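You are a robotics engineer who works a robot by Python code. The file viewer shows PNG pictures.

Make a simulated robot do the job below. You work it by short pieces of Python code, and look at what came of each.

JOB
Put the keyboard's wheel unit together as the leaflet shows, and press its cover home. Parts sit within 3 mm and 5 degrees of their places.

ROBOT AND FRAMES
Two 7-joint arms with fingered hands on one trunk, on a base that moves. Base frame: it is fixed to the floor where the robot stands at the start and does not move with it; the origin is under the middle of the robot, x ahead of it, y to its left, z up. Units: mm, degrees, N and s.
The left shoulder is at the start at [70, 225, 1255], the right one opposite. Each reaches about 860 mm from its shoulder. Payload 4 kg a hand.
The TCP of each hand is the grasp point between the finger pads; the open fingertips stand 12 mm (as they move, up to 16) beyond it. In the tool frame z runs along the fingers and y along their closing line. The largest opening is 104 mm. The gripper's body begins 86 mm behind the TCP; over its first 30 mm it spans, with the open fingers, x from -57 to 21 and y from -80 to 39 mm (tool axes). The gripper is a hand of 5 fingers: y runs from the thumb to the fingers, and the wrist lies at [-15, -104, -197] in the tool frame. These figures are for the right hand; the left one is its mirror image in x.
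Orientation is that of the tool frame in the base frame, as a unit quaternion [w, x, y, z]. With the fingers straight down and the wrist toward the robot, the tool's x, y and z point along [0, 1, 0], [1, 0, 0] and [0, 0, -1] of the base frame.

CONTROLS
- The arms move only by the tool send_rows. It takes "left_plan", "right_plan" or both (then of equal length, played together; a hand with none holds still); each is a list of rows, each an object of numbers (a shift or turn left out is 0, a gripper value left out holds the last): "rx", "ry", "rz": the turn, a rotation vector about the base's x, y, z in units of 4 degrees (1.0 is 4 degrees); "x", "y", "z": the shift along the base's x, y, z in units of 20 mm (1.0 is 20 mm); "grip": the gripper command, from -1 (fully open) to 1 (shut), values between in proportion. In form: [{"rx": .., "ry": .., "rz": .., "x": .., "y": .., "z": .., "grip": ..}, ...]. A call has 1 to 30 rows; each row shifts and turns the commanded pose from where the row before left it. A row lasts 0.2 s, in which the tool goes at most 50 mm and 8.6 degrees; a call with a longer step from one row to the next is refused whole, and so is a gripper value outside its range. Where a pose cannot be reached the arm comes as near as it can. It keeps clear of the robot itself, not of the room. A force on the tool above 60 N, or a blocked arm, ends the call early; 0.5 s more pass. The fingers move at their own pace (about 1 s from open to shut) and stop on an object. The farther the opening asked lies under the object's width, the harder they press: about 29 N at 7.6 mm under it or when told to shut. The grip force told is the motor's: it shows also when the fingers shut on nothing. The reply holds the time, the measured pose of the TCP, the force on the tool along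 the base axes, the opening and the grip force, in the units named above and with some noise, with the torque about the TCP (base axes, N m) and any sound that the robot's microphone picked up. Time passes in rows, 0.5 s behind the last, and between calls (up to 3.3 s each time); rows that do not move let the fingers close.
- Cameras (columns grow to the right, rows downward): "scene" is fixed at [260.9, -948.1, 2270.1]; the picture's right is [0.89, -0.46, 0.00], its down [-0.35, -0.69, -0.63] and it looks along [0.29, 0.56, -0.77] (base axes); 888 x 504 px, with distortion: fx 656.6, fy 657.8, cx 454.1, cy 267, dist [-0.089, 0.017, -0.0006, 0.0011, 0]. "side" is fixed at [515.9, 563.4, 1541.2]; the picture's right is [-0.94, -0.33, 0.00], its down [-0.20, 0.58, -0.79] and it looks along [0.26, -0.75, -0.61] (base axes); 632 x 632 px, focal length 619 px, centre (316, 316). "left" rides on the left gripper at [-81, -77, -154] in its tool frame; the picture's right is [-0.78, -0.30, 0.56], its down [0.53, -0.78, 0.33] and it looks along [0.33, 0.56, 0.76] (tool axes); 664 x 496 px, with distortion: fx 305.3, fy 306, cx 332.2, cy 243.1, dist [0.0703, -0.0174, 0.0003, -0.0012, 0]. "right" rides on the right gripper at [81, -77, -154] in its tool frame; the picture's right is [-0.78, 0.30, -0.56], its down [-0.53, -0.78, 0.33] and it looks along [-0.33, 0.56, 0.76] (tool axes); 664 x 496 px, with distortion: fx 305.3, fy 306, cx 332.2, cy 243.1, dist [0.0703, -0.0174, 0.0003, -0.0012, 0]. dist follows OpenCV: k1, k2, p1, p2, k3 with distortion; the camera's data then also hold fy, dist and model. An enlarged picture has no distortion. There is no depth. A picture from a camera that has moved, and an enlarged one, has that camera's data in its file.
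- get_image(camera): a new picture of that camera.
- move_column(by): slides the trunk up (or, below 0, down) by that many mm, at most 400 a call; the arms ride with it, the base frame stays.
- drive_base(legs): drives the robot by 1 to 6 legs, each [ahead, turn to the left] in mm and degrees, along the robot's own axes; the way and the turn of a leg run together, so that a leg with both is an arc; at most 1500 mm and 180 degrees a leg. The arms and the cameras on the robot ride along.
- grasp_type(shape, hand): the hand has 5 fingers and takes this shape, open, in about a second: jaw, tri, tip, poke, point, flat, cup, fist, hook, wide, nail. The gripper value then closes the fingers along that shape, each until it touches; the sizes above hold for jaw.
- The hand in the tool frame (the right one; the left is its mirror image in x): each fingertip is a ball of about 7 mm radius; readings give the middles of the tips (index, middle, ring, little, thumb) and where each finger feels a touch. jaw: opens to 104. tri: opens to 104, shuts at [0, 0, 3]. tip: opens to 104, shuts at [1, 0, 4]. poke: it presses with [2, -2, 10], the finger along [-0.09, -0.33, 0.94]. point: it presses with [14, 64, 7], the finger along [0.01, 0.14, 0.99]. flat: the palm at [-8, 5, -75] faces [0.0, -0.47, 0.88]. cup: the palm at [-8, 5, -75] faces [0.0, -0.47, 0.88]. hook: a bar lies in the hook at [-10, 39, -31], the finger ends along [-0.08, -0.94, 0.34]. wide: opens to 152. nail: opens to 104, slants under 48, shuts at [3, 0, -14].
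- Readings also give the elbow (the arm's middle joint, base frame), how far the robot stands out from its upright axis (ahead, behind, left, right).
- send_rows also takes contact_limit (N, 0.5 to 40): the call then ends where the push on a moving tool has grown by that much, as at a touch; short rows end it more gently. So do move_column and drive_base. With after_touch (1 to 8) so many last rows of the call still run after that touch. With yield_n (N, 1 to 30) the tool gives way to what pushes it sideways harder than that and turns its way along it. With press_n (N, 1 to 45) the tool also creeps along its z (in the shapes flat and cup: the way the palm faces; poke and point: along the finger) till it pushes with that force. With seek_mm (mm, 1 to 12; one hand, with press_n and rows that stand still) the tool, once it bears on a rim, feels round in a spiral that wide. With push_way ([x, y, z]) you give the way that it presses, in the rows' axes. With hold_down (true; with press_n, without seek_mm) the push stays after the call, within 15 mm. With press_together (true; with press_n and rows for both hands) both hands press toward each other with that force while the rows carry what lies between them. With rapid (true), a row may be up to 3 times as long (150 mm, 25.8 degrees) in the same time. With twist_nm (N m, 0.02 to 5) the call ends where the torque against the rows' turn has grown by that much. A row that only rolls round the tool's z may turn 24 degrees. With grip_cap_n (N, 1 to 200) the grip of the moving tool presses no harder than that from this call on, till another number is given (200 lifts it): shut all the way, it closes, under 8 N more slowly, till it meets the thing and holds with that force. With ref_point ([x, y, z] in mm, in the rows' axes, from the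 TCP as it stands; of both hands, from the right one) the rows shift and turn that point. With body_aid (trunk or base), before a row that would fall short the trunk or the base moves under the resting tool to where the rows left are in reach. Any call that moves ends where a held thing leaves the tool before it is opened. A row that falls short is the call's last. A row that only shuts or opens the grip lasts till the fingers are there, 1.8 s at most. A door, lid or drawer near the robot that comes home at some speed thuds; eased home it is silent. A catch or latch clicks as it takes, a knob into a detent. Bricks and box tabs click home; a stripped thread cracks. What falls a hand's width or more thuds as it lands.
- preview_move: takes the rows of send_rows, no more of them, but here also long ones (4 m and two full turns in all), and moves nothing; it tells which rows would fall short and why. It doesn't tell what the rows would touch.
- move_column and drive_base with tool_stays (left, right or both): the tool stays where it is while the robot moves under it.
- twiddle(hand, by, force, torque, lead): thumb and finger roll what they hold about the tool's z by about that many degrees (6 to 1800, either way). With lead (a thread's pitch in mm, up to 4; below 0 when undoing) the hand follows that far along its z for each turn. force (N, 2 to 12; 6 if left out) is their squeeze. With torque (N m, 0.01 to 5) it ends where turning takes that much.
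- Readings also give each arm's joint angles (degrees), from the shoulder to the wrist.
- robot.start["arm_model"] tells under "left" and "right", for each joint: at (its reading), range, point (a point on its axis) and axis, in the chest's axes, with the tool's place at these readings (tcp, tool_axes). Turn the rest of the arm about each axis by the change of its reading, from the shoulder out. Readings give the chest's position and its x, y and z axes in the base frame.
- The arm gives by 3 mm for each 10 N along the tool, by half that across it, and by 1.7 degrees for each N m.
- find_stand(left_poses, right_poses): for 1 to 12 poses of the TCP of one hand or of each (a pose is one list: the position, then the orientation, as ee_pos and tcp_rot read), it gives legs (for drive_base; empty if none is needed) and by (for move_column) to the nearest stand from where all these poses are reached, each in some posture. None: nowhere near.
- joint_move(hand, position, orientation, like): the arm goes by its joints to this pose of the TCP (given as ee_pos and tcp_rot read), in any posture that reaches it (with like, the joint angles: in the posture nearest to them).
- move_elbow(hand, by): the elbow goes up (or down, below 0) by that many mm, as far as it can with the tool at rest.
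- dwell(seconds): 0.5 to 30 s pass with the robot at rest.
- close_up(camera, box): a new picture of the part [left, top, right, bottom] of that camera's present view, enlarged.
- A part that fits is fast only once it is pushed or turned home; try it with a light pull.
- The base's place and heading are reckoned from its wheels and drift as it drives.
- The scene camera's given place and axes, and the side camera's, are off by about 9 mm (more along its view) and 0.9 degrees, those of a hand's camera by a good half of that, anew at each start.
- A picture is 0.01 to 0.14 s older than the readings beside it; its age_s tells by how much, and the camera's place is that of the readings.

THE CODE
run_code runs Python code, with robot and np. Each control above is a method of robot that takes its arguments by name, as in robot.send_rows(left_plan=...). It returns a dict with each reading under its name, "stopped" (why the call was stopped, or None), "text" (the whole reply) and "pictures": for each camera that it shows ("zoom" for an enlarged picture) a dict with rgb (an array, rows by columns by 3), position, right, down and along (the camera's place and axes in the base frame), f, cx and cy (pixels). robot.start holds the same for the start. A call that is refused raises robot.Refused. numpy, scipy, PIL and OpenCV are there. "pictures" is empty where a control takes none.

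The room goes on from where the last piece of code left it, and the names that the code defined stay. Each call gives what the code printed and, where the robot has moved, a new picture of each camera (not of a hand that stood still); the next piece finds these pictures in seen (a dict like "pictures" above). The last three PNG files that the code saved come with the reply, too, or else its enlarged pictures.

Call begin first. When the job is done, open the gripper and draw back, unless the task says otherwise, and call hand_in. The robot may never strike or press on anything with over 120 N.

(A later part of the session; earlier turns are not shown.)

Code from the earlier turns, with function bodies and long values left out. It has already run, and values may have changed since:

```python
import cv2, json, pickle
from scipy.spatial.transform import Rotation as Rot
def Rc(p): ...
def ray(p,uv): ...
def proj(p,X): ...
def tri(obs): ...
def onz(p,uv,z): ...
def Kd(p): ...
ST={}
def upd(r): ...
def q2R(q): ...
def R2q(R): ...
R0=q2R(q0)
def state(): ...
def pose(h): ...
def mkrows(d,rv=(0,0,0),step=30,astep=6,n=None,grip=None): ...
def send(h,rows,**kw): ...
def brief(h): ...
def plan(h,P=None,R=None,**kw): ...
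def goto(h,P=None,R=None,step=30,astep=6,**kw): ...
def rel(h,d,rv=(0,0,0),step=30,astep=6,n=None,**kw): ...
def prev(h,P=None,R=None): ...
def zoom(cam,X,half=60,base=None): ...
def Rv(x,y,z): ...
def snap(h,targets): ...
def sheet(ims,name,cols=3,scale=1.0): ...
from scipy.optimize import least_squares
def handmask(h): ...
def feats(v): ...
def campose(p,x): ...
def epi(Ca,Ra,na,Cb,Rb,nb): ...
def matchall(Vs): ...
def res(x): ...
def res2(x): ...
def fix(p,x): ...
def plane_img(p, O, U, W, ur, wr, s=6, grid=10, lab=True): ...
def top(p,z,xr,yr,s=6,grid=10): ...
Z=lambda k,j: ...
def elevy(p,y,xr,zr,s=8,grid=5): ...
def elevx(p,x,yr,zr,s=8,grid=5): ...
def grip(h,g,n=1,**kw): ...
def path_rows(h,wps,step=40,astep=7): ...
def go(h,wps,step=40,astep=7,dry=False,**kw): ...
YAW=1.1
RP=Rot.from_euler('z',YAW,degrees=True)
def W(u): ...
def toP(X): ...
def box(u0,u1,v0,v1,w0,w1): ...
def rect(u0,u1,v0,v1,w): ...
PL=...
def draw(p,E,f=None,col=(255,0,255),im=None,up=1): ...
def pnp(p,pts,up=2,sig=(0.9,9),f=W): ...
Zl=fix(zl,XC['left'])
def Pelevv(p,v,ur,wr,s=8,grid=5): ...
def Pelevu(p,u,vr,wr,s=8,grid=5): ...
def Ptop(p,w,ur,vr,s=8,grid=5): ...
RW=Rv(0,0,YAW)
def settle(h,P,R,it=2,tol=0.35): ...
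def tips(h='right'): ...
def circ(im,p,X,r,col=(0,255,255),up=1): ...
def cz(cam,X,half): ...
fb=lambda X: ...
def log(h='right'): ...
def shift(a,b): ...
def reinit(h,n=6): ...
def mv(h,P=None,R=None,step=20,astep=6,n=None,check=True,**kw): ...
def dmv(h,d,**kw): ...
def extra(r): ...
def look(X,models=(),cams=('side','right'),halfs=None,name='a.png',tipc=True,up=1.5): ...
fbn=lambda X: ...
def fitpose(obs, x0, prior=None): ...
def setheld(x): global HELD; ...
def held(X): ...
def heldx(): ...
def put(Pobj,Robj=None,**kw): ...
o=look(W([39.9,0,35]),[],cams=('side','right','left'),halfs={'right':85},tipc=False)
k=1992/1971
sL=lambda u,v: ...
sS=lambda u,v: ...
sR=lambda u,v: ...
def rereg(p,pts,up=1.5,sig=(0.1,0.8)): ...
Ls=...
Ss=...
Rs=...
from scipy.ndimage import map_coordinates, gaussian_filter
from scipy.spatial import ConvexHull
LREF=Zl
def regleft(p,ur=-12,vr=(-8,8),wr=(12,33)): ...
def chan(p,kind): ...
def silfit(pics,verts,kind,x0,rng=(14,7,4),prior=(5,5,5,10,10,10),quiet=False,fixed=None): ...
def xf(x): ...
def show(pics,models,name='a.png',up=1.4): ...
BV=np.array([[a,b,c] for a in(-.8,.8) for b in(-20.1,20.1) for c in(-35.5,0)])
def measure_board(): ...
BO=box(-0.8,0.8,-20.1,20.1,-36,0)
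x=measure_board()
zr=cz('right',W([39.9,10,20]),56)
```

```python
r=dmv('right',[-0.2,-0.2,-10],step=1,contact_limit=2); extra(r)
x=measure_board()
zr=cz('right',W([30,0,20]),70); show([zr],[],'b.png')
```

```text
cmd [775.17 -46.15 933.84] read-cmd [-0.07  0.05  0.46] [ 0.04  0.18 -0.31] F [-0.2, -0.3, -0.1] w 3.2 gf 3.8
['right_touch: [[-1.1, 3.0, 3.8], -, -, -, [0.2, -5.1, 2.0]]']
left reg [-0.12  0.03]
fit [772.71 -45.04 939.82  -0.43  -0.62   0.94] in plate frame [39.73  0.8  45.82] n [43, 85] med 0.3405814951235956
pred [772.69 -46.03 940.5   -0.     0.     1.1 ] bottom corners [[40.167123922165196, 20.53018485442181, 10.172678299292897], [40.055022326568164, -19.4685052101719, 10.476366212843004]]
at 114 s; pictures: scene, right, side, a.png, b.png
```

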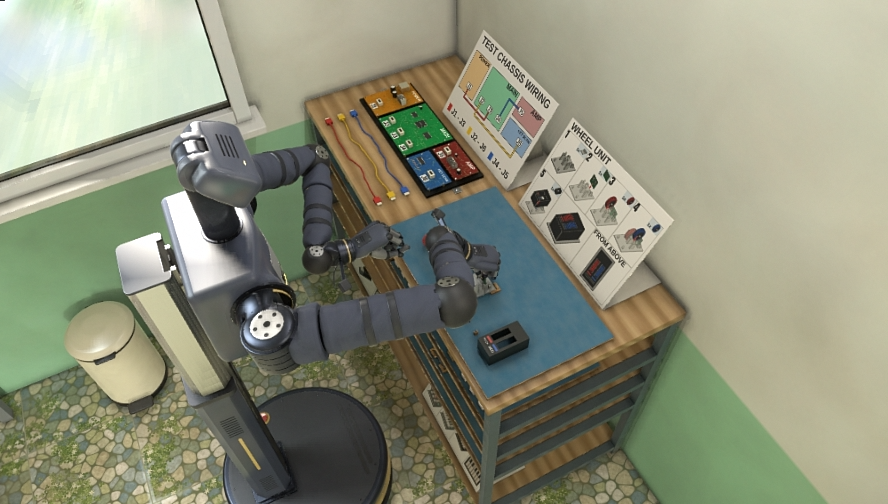

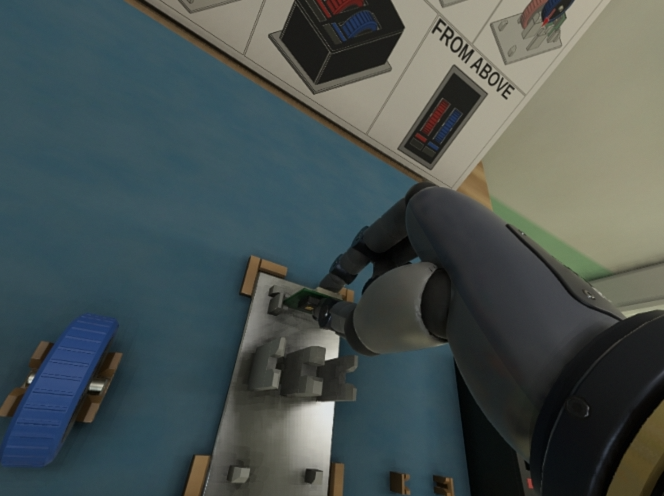

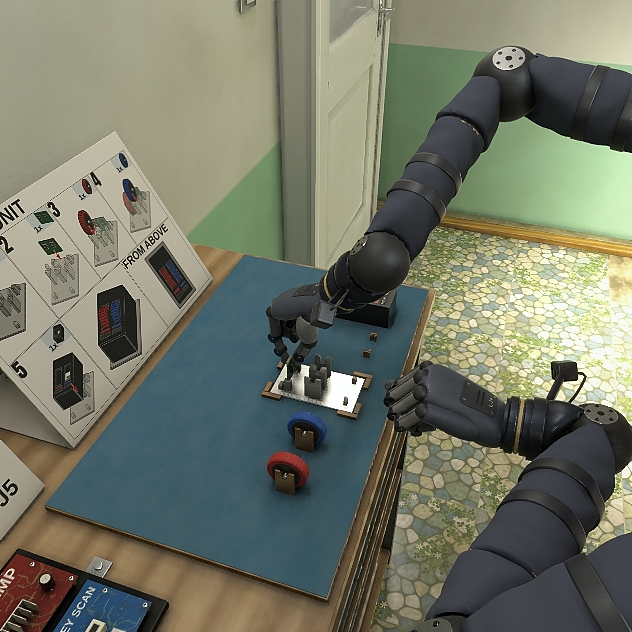

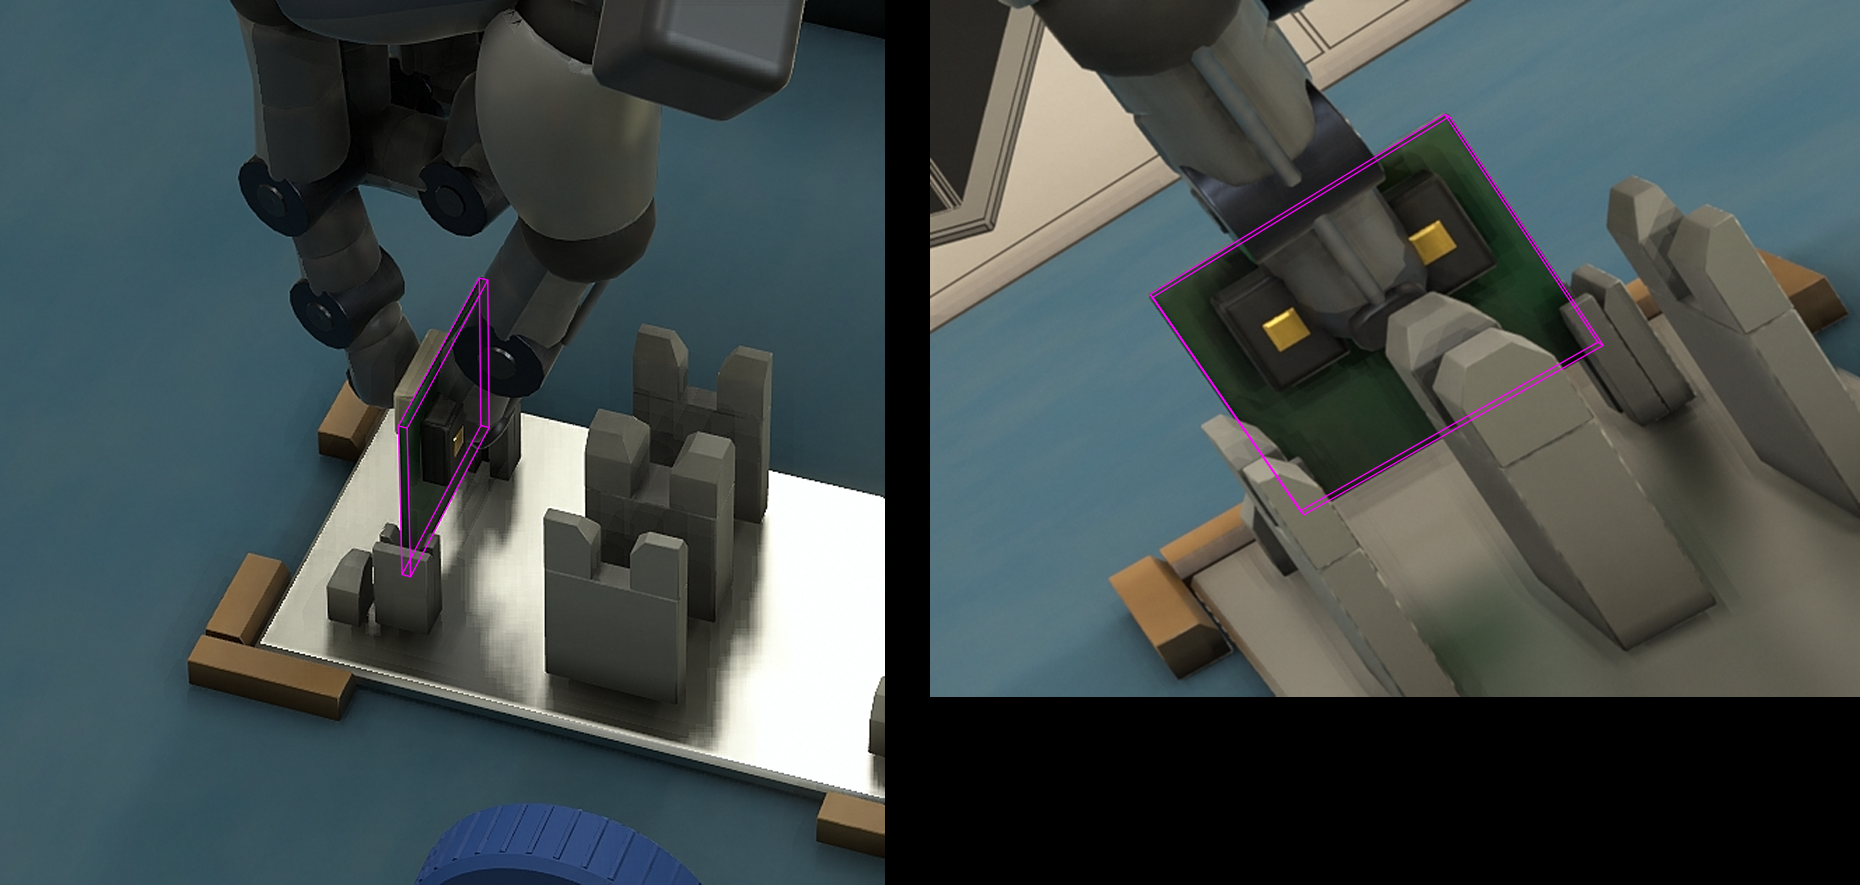

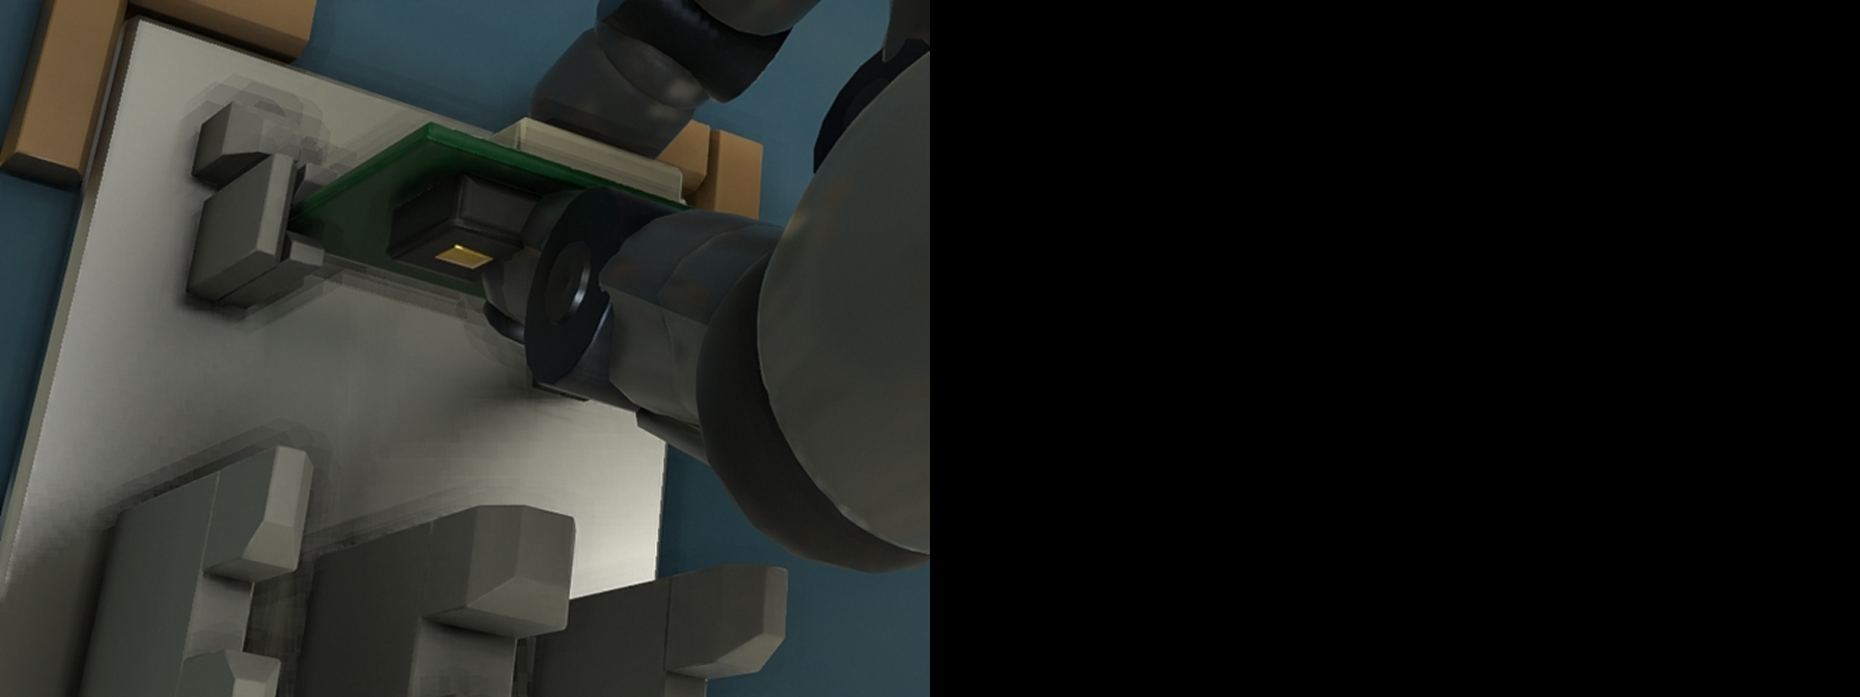

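```python
r=dmv('right',[0,-0.3,-10.5],step=1,contact_limit=2); extra(r)
r=state(); print(r['right_mean force'])
x=measure_board()
zr=cz('right',W([30,0,20]),70); show([zr],[],'b.png')
```

```text
STOPPED: stopped in row 11 (right hand): the force on the tool changed by as much as was asked; the commanded pose now lies on the row's line, as far along as the tool got
cmd [775.  -46.9 925. ] read-cmd [0. 0. 0.] [0. 0. 0.] F [0.5, -1.4, 1.8] w 1.4 gf 4.0
['right_touch: [[0.8, 3.1, 3.9], -, -, -, [1.1, -5.3, 1.9]]']
[0.02, -0.12, 1.71]
left reg [-1.71  0.15]
fit [772.76 -46.79 930.42  -0.25  -1.18  -0.59] in plate frame [39.75 -0.95 36.42] n [32, 50] med 0.24118946870980168
pred [772.54 -46.78 931.66   0.04   0.18   0.79] bottom corners [[41.07069496097027, 18.864938401871964, 0.8440656819878996], [39.886777170220995, -21.117171624999518, 1.0149939239217929]]
at 118 s; pictures: scene, right, side, a.png, b.png
```

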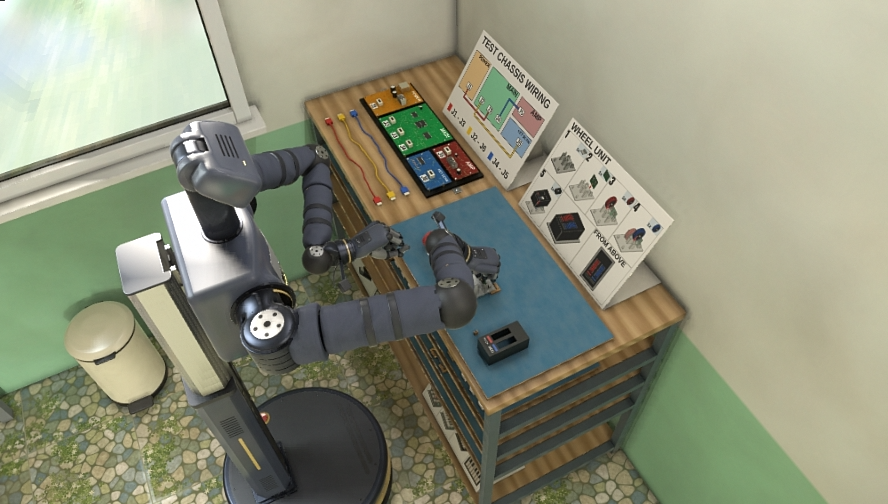

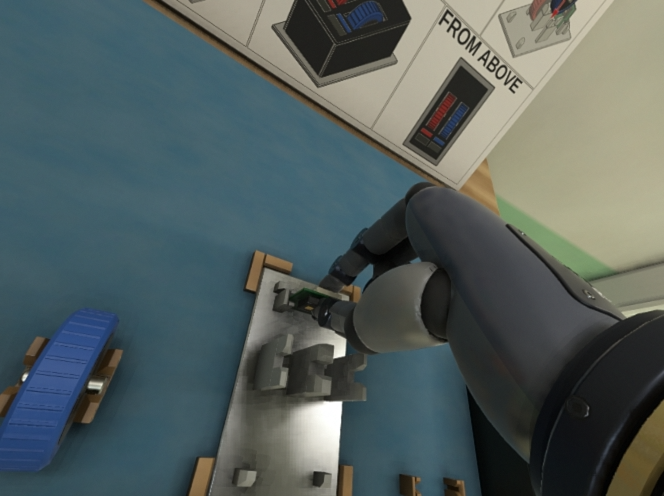

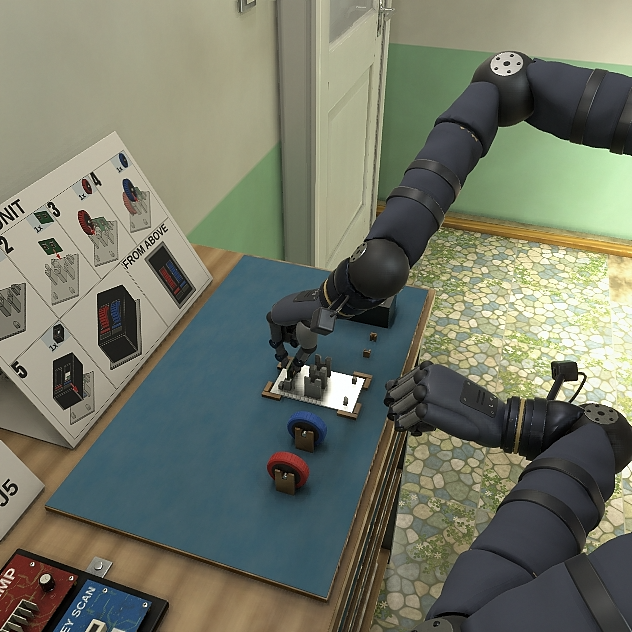

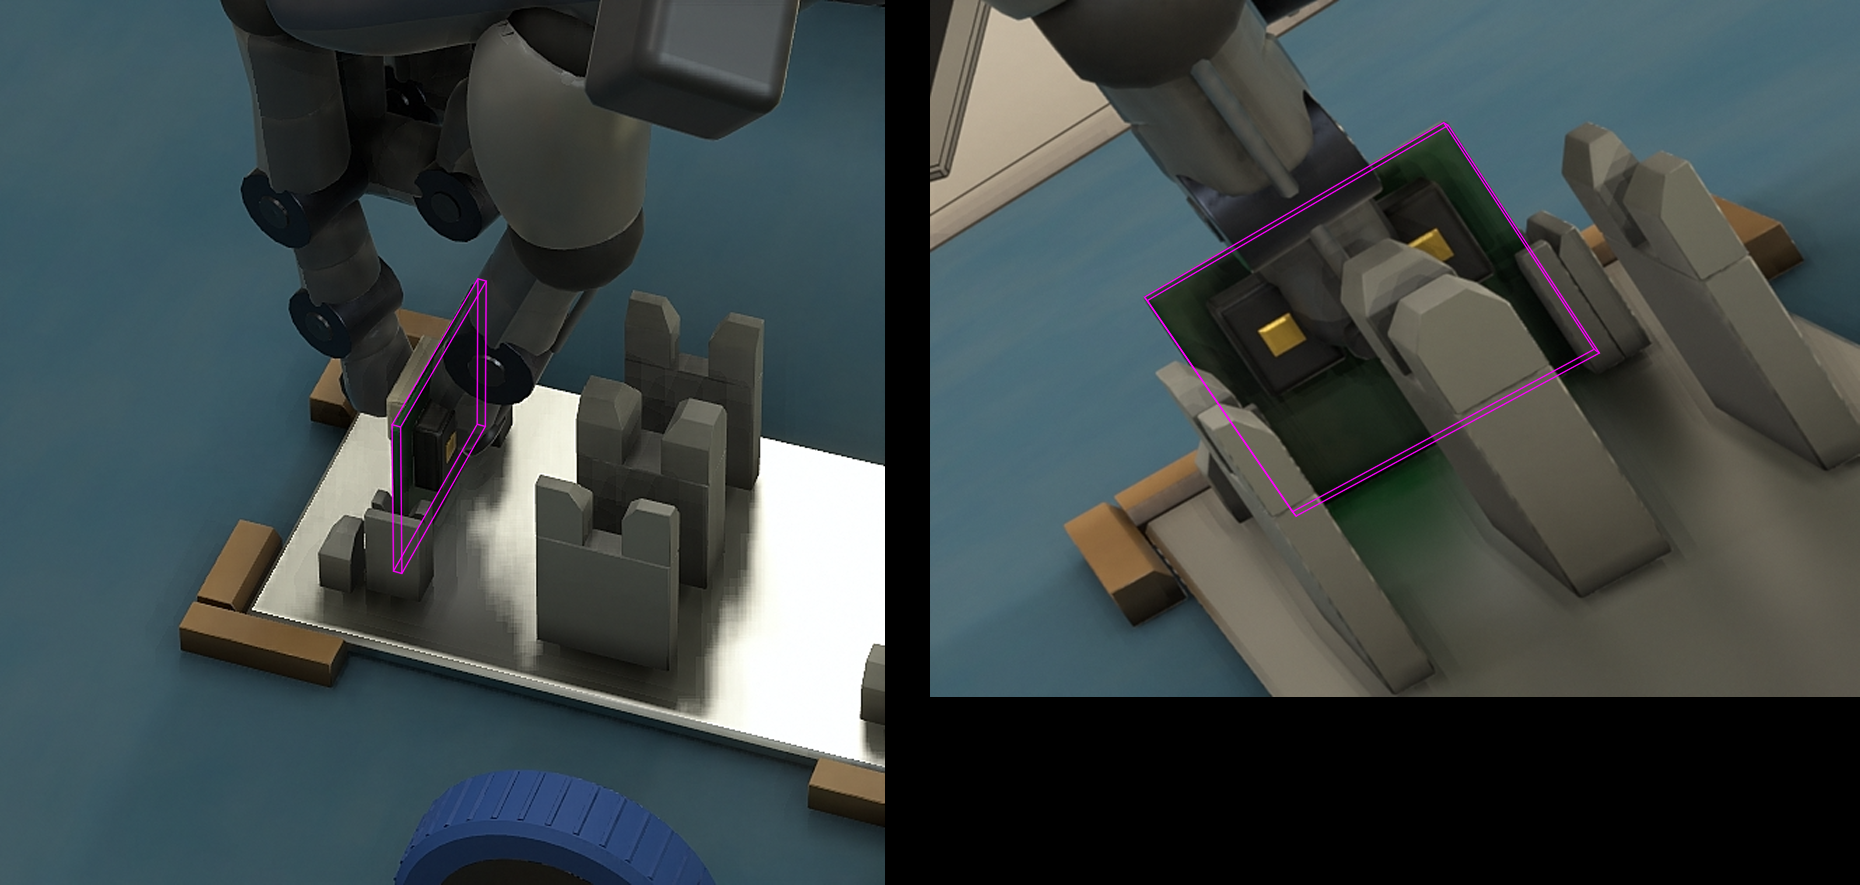

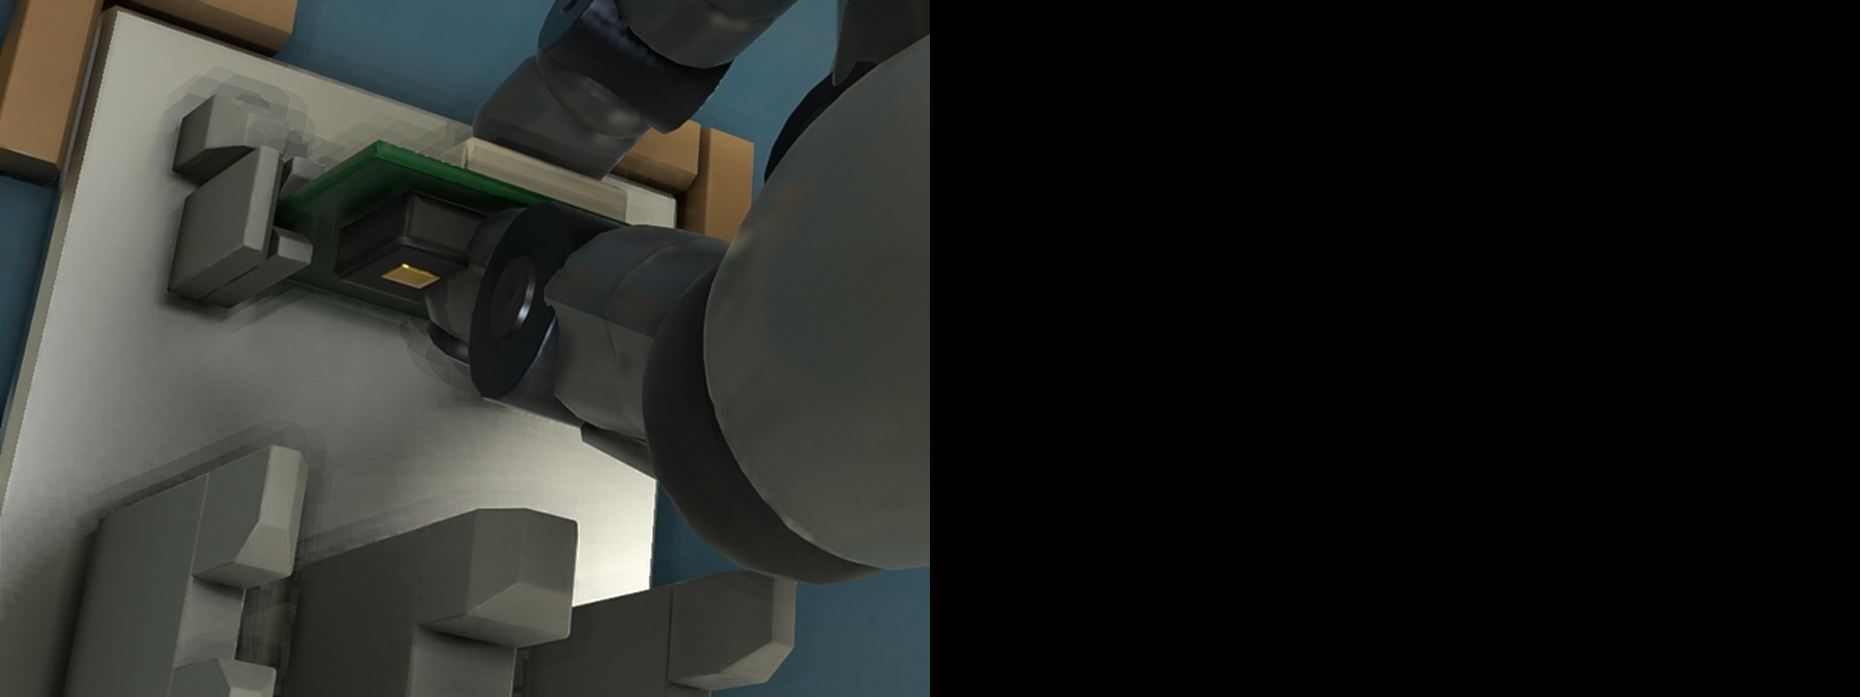

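```python
r=send('right',[dict(grip=0.75)]+[dict(x=0.0)]*3); print(r['right_width'],r['right_fingertips'],r.get('right_touch'),r['right_force']); extra(r)
if not r.get('right_touch') or all(t is None for t in r['right_touch']):
    r=dmv('right',[0,0,25],step=3,contact_limit=2); extra(r)
    r=dmv('right',[0,0,35],step=10)
S_=cz('side',W([30,0,20]),53); L_=cz('left',W([30,0,20]),60); R_=cz('right',W([30,0,20]),60)
x=silfit([S_,L_],BV,'green',np.r_[W([39.9,0,36]),0,0,YAW])
show([S_,L_,R_],[])
```

```text
13.5 [[0.9, 14.1, 3.8], [-8.1, -4.1, -47.4], [-24.7, -7.4, -56.5], [-36.7, -8.0, -62.0], [0.5, -15.4, 3.1]] [None, None, None, None, [3.6, -11.0, 1.3]] [0.7, -1.5, 1.8]
['right_touch: [-, -, -, -, [3.6, -11.0, 1.3]]']
fit [770.79 -44.45 931.03  -1.94  -3.52   0.88] in plate frame [37.82  1.42 37.03] n [33, 55] med 0.19383676431296276
at 120 s; pictures: scene, right, side, a.png
```

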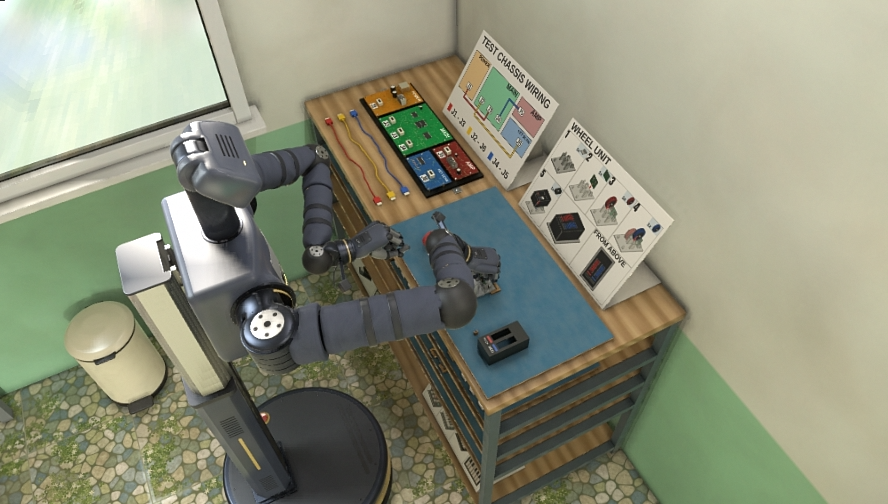

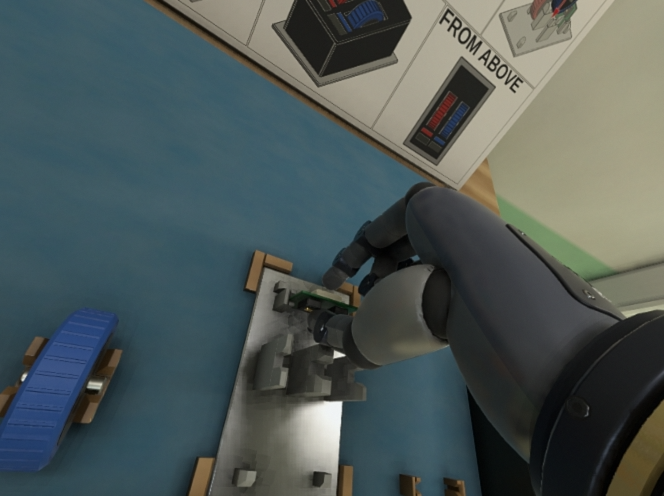

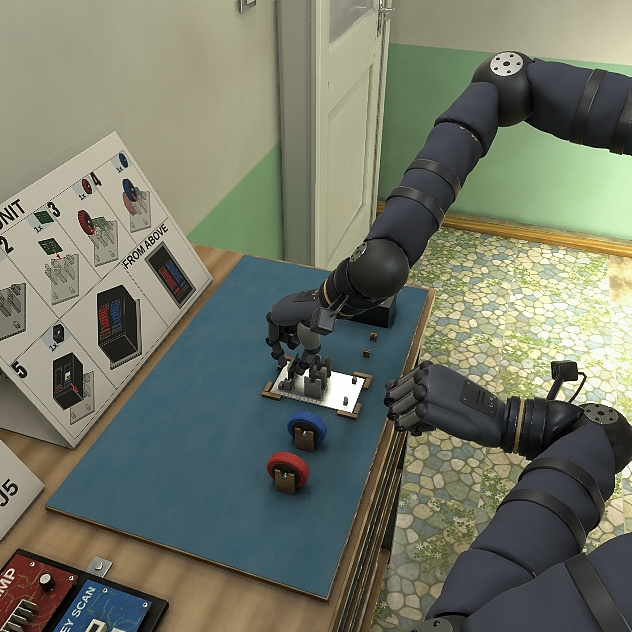

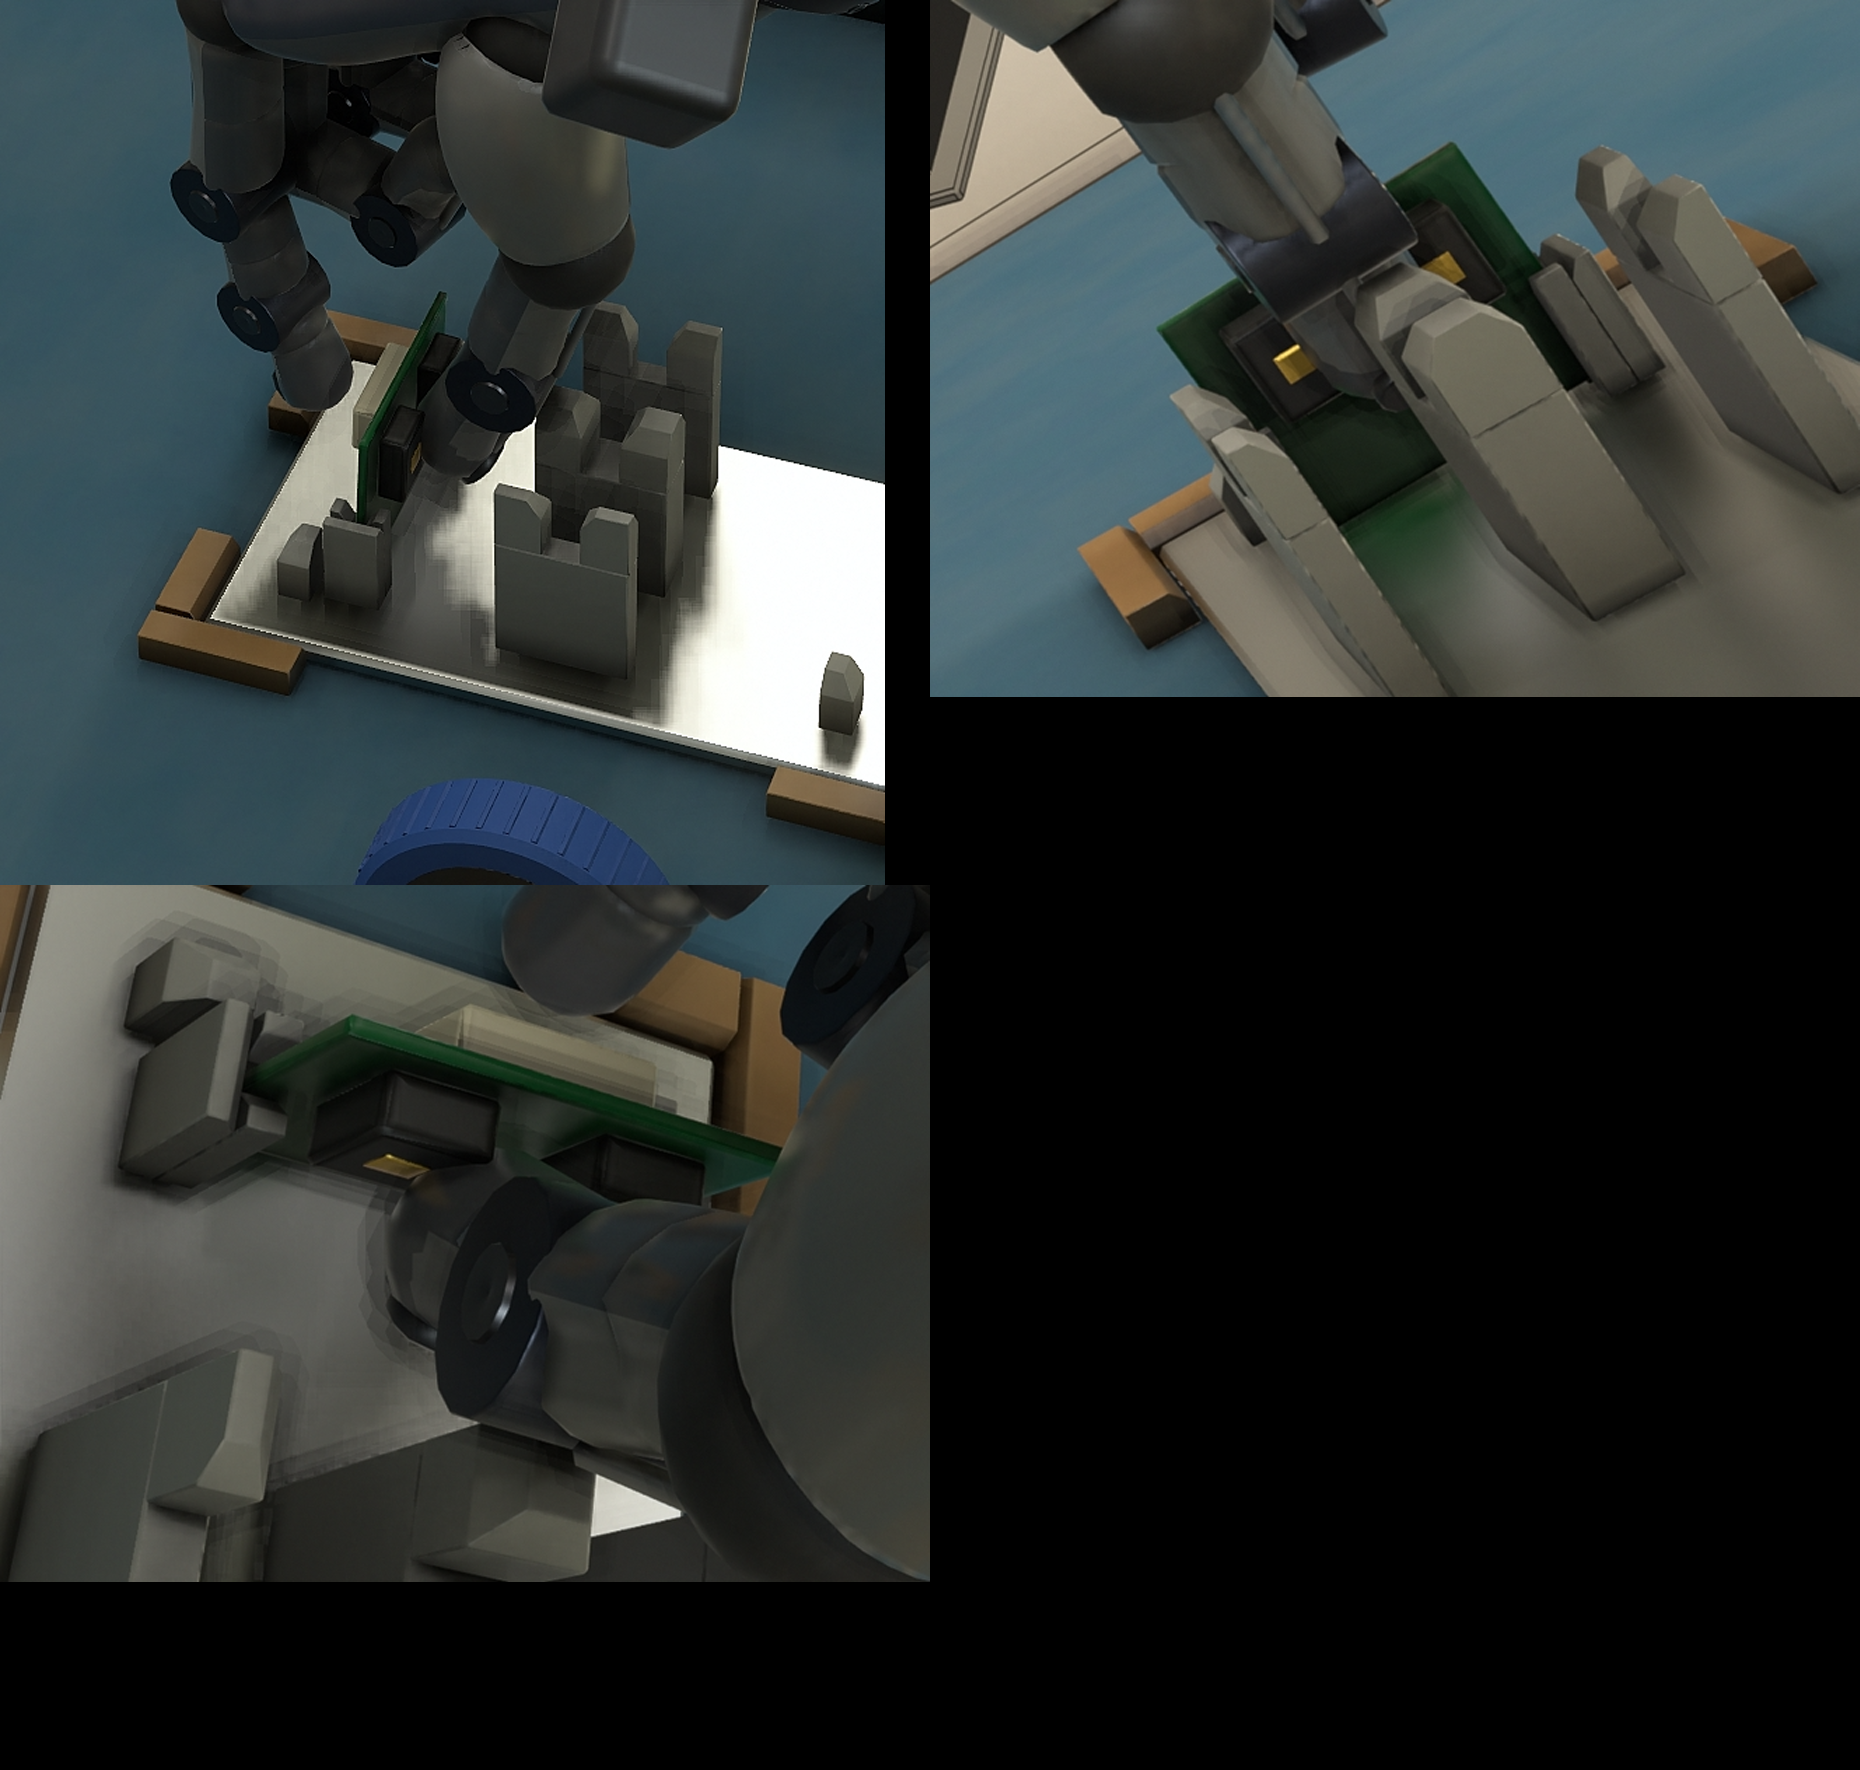

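```python
r=dmv('right',[-1.2,-2.0,1.5],step=1); extra(r)
r=state(); print(r['right_mean force'],r.get('right_touch'))
r=dmv('right',[0,0,6],step=1.5); extra(r)
S_=cz('side',W([30,0,20]),53); L_=cz('left',W([30,0,20]),60)
x=silfit([S_,L_],BV,'green',np.r_[W([39.9,0,36]),0,0,YAW])
show([S_,L_],[])
```

```text
cmd [773.8 -48.9 926.5] read-cmd [0.5 0.9 0.1] [0. 0. 0.] F [0.1, 1.1, 0.5] w 10.6 gf 0.1
['right_touch: [-, -, -, -, [-0.7, -29.3, -9.2]]']
[0.1, -0.46, -0.12] None
cmd [773.8 -48.9 932.5] read-cmd [-1.2 -0.1 -0.2] [0. 0. 0.] F [-0.3, -0.3, -1.0] w 13.5 gf 0.1
[]
fit [773.98 -45.33 930.5    0.03   2.17   1.21] in plate frame [41.    0.49 36.5 ] n [42, 53] med 0.22718136241382486
at 122 s; pictures: scene, right, side, a.png
```

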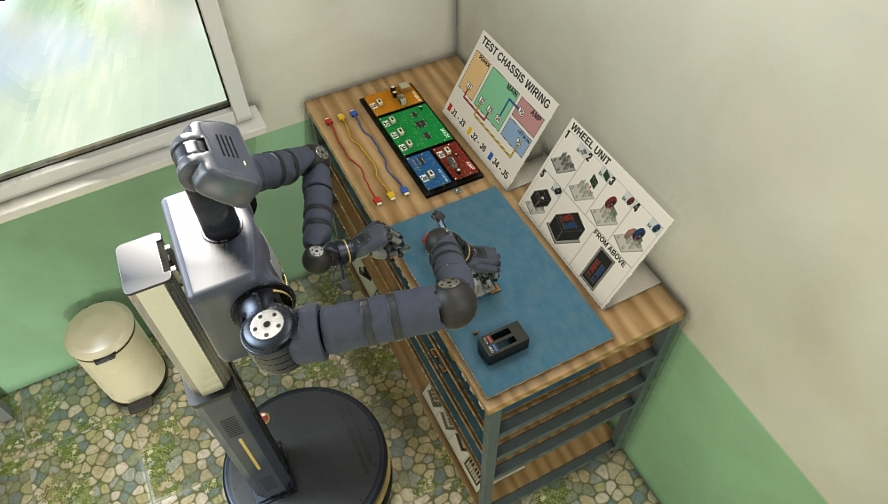

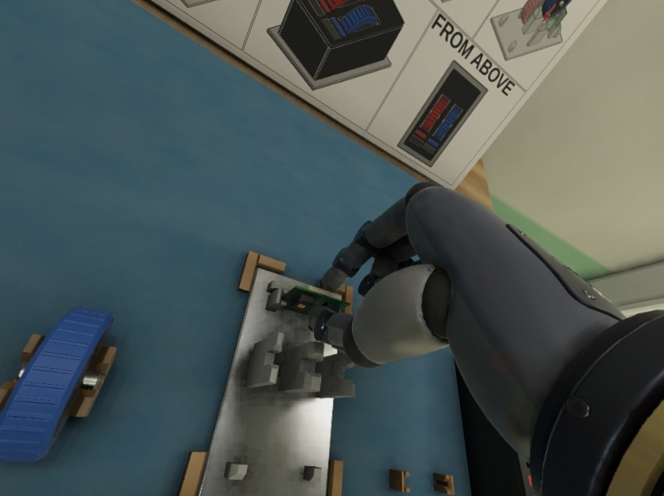

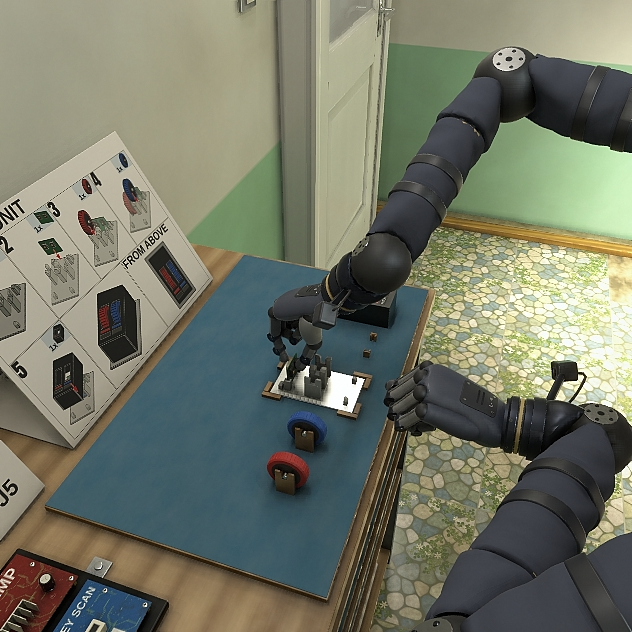

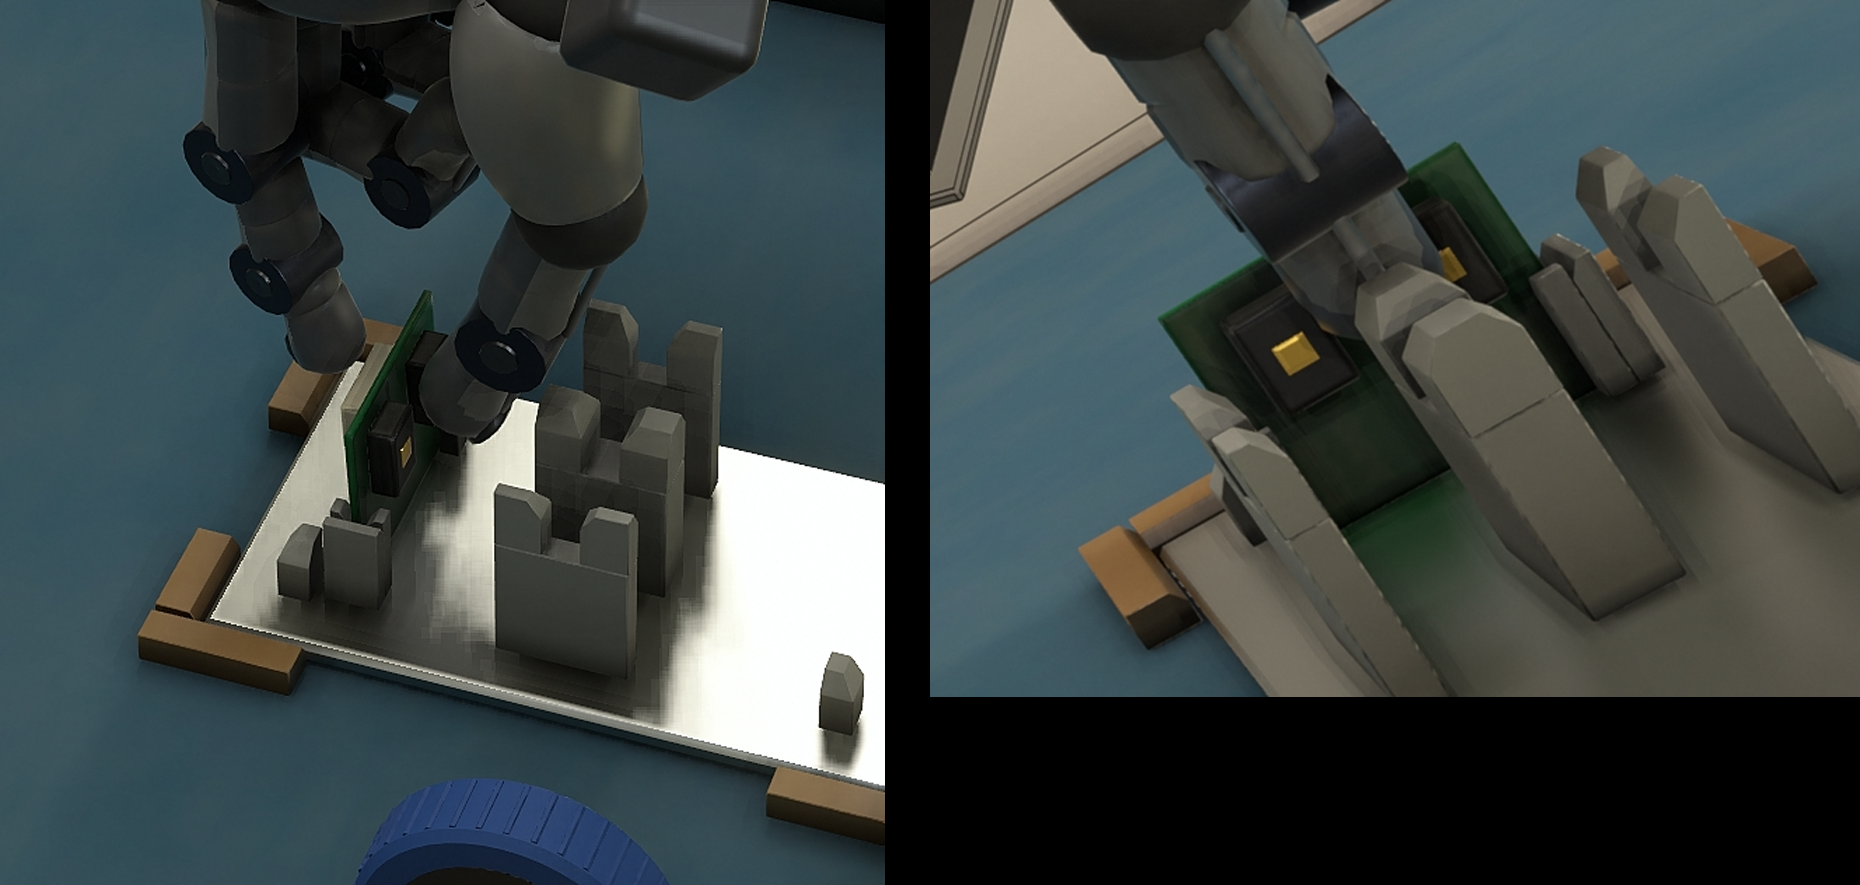

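```python
dmv('right',[0,0,20],step=4); dmv('right',[0,0,40],step=10)
mv('right',[740,-130,1020],RW)
state()
S_=cz('side',W([20,0,20]),53); L_=cz('left',W([20,0,20]),60); R_=cz('right',W([20,0,20]),70)
x=silfit([S_,L_],BV,'green',np.r_[W([39.9,0,36]),0,0,YAW])
show([S_,R_],[(PL,W)])
r=go('left',[([660,80,1030],Rv(0,-35,0)),([690,200,1070],Rv(0,-20,0)),([700,330,1080],Rv(0,-10,0)),([690,470,1080],R0)],step=30); brief('left'); print(ST['left_elbow'])
```

```text
cmd [773.8 -48.9 952.5] read-cmd [ 1.3  0.2 -1.5] [0. 0. 0.] F [-0.8, 0.1, -0.4] w 13.5 gf 0.0
cmd [773.8 -48.9 992.5] read-cmd [-0.2  0.5  0.6] [0. 0. 0.] F [-0.1, 0.5, -0.8] w 13.5 gf 0.1
cmd [ 740. -130. 1020.] read-cmd [-1.5  0.1 -1.6] [-0.08 -0.08  0.11] F [1.0, -0.4, -0.4] w 13.5 gf 0.1
fit [772.41 -45.47 930.46  -0.01   0.02   1.13] in plate frame [39.43  0.37 36.46] n [37, 70] med 0.10662841761807845
left pos [ 689.4  470.9 1080.5] rot-R0 [-0.24  0.08 -0.24] F [-0.5, -0.3, -0.4] T [-0.01, 0.0, -0.03] w 96.1 gf 0.1
[284.1, 553.5, 1249.2]
at 131 s; pictures: scene, right, left, side, a.png
```

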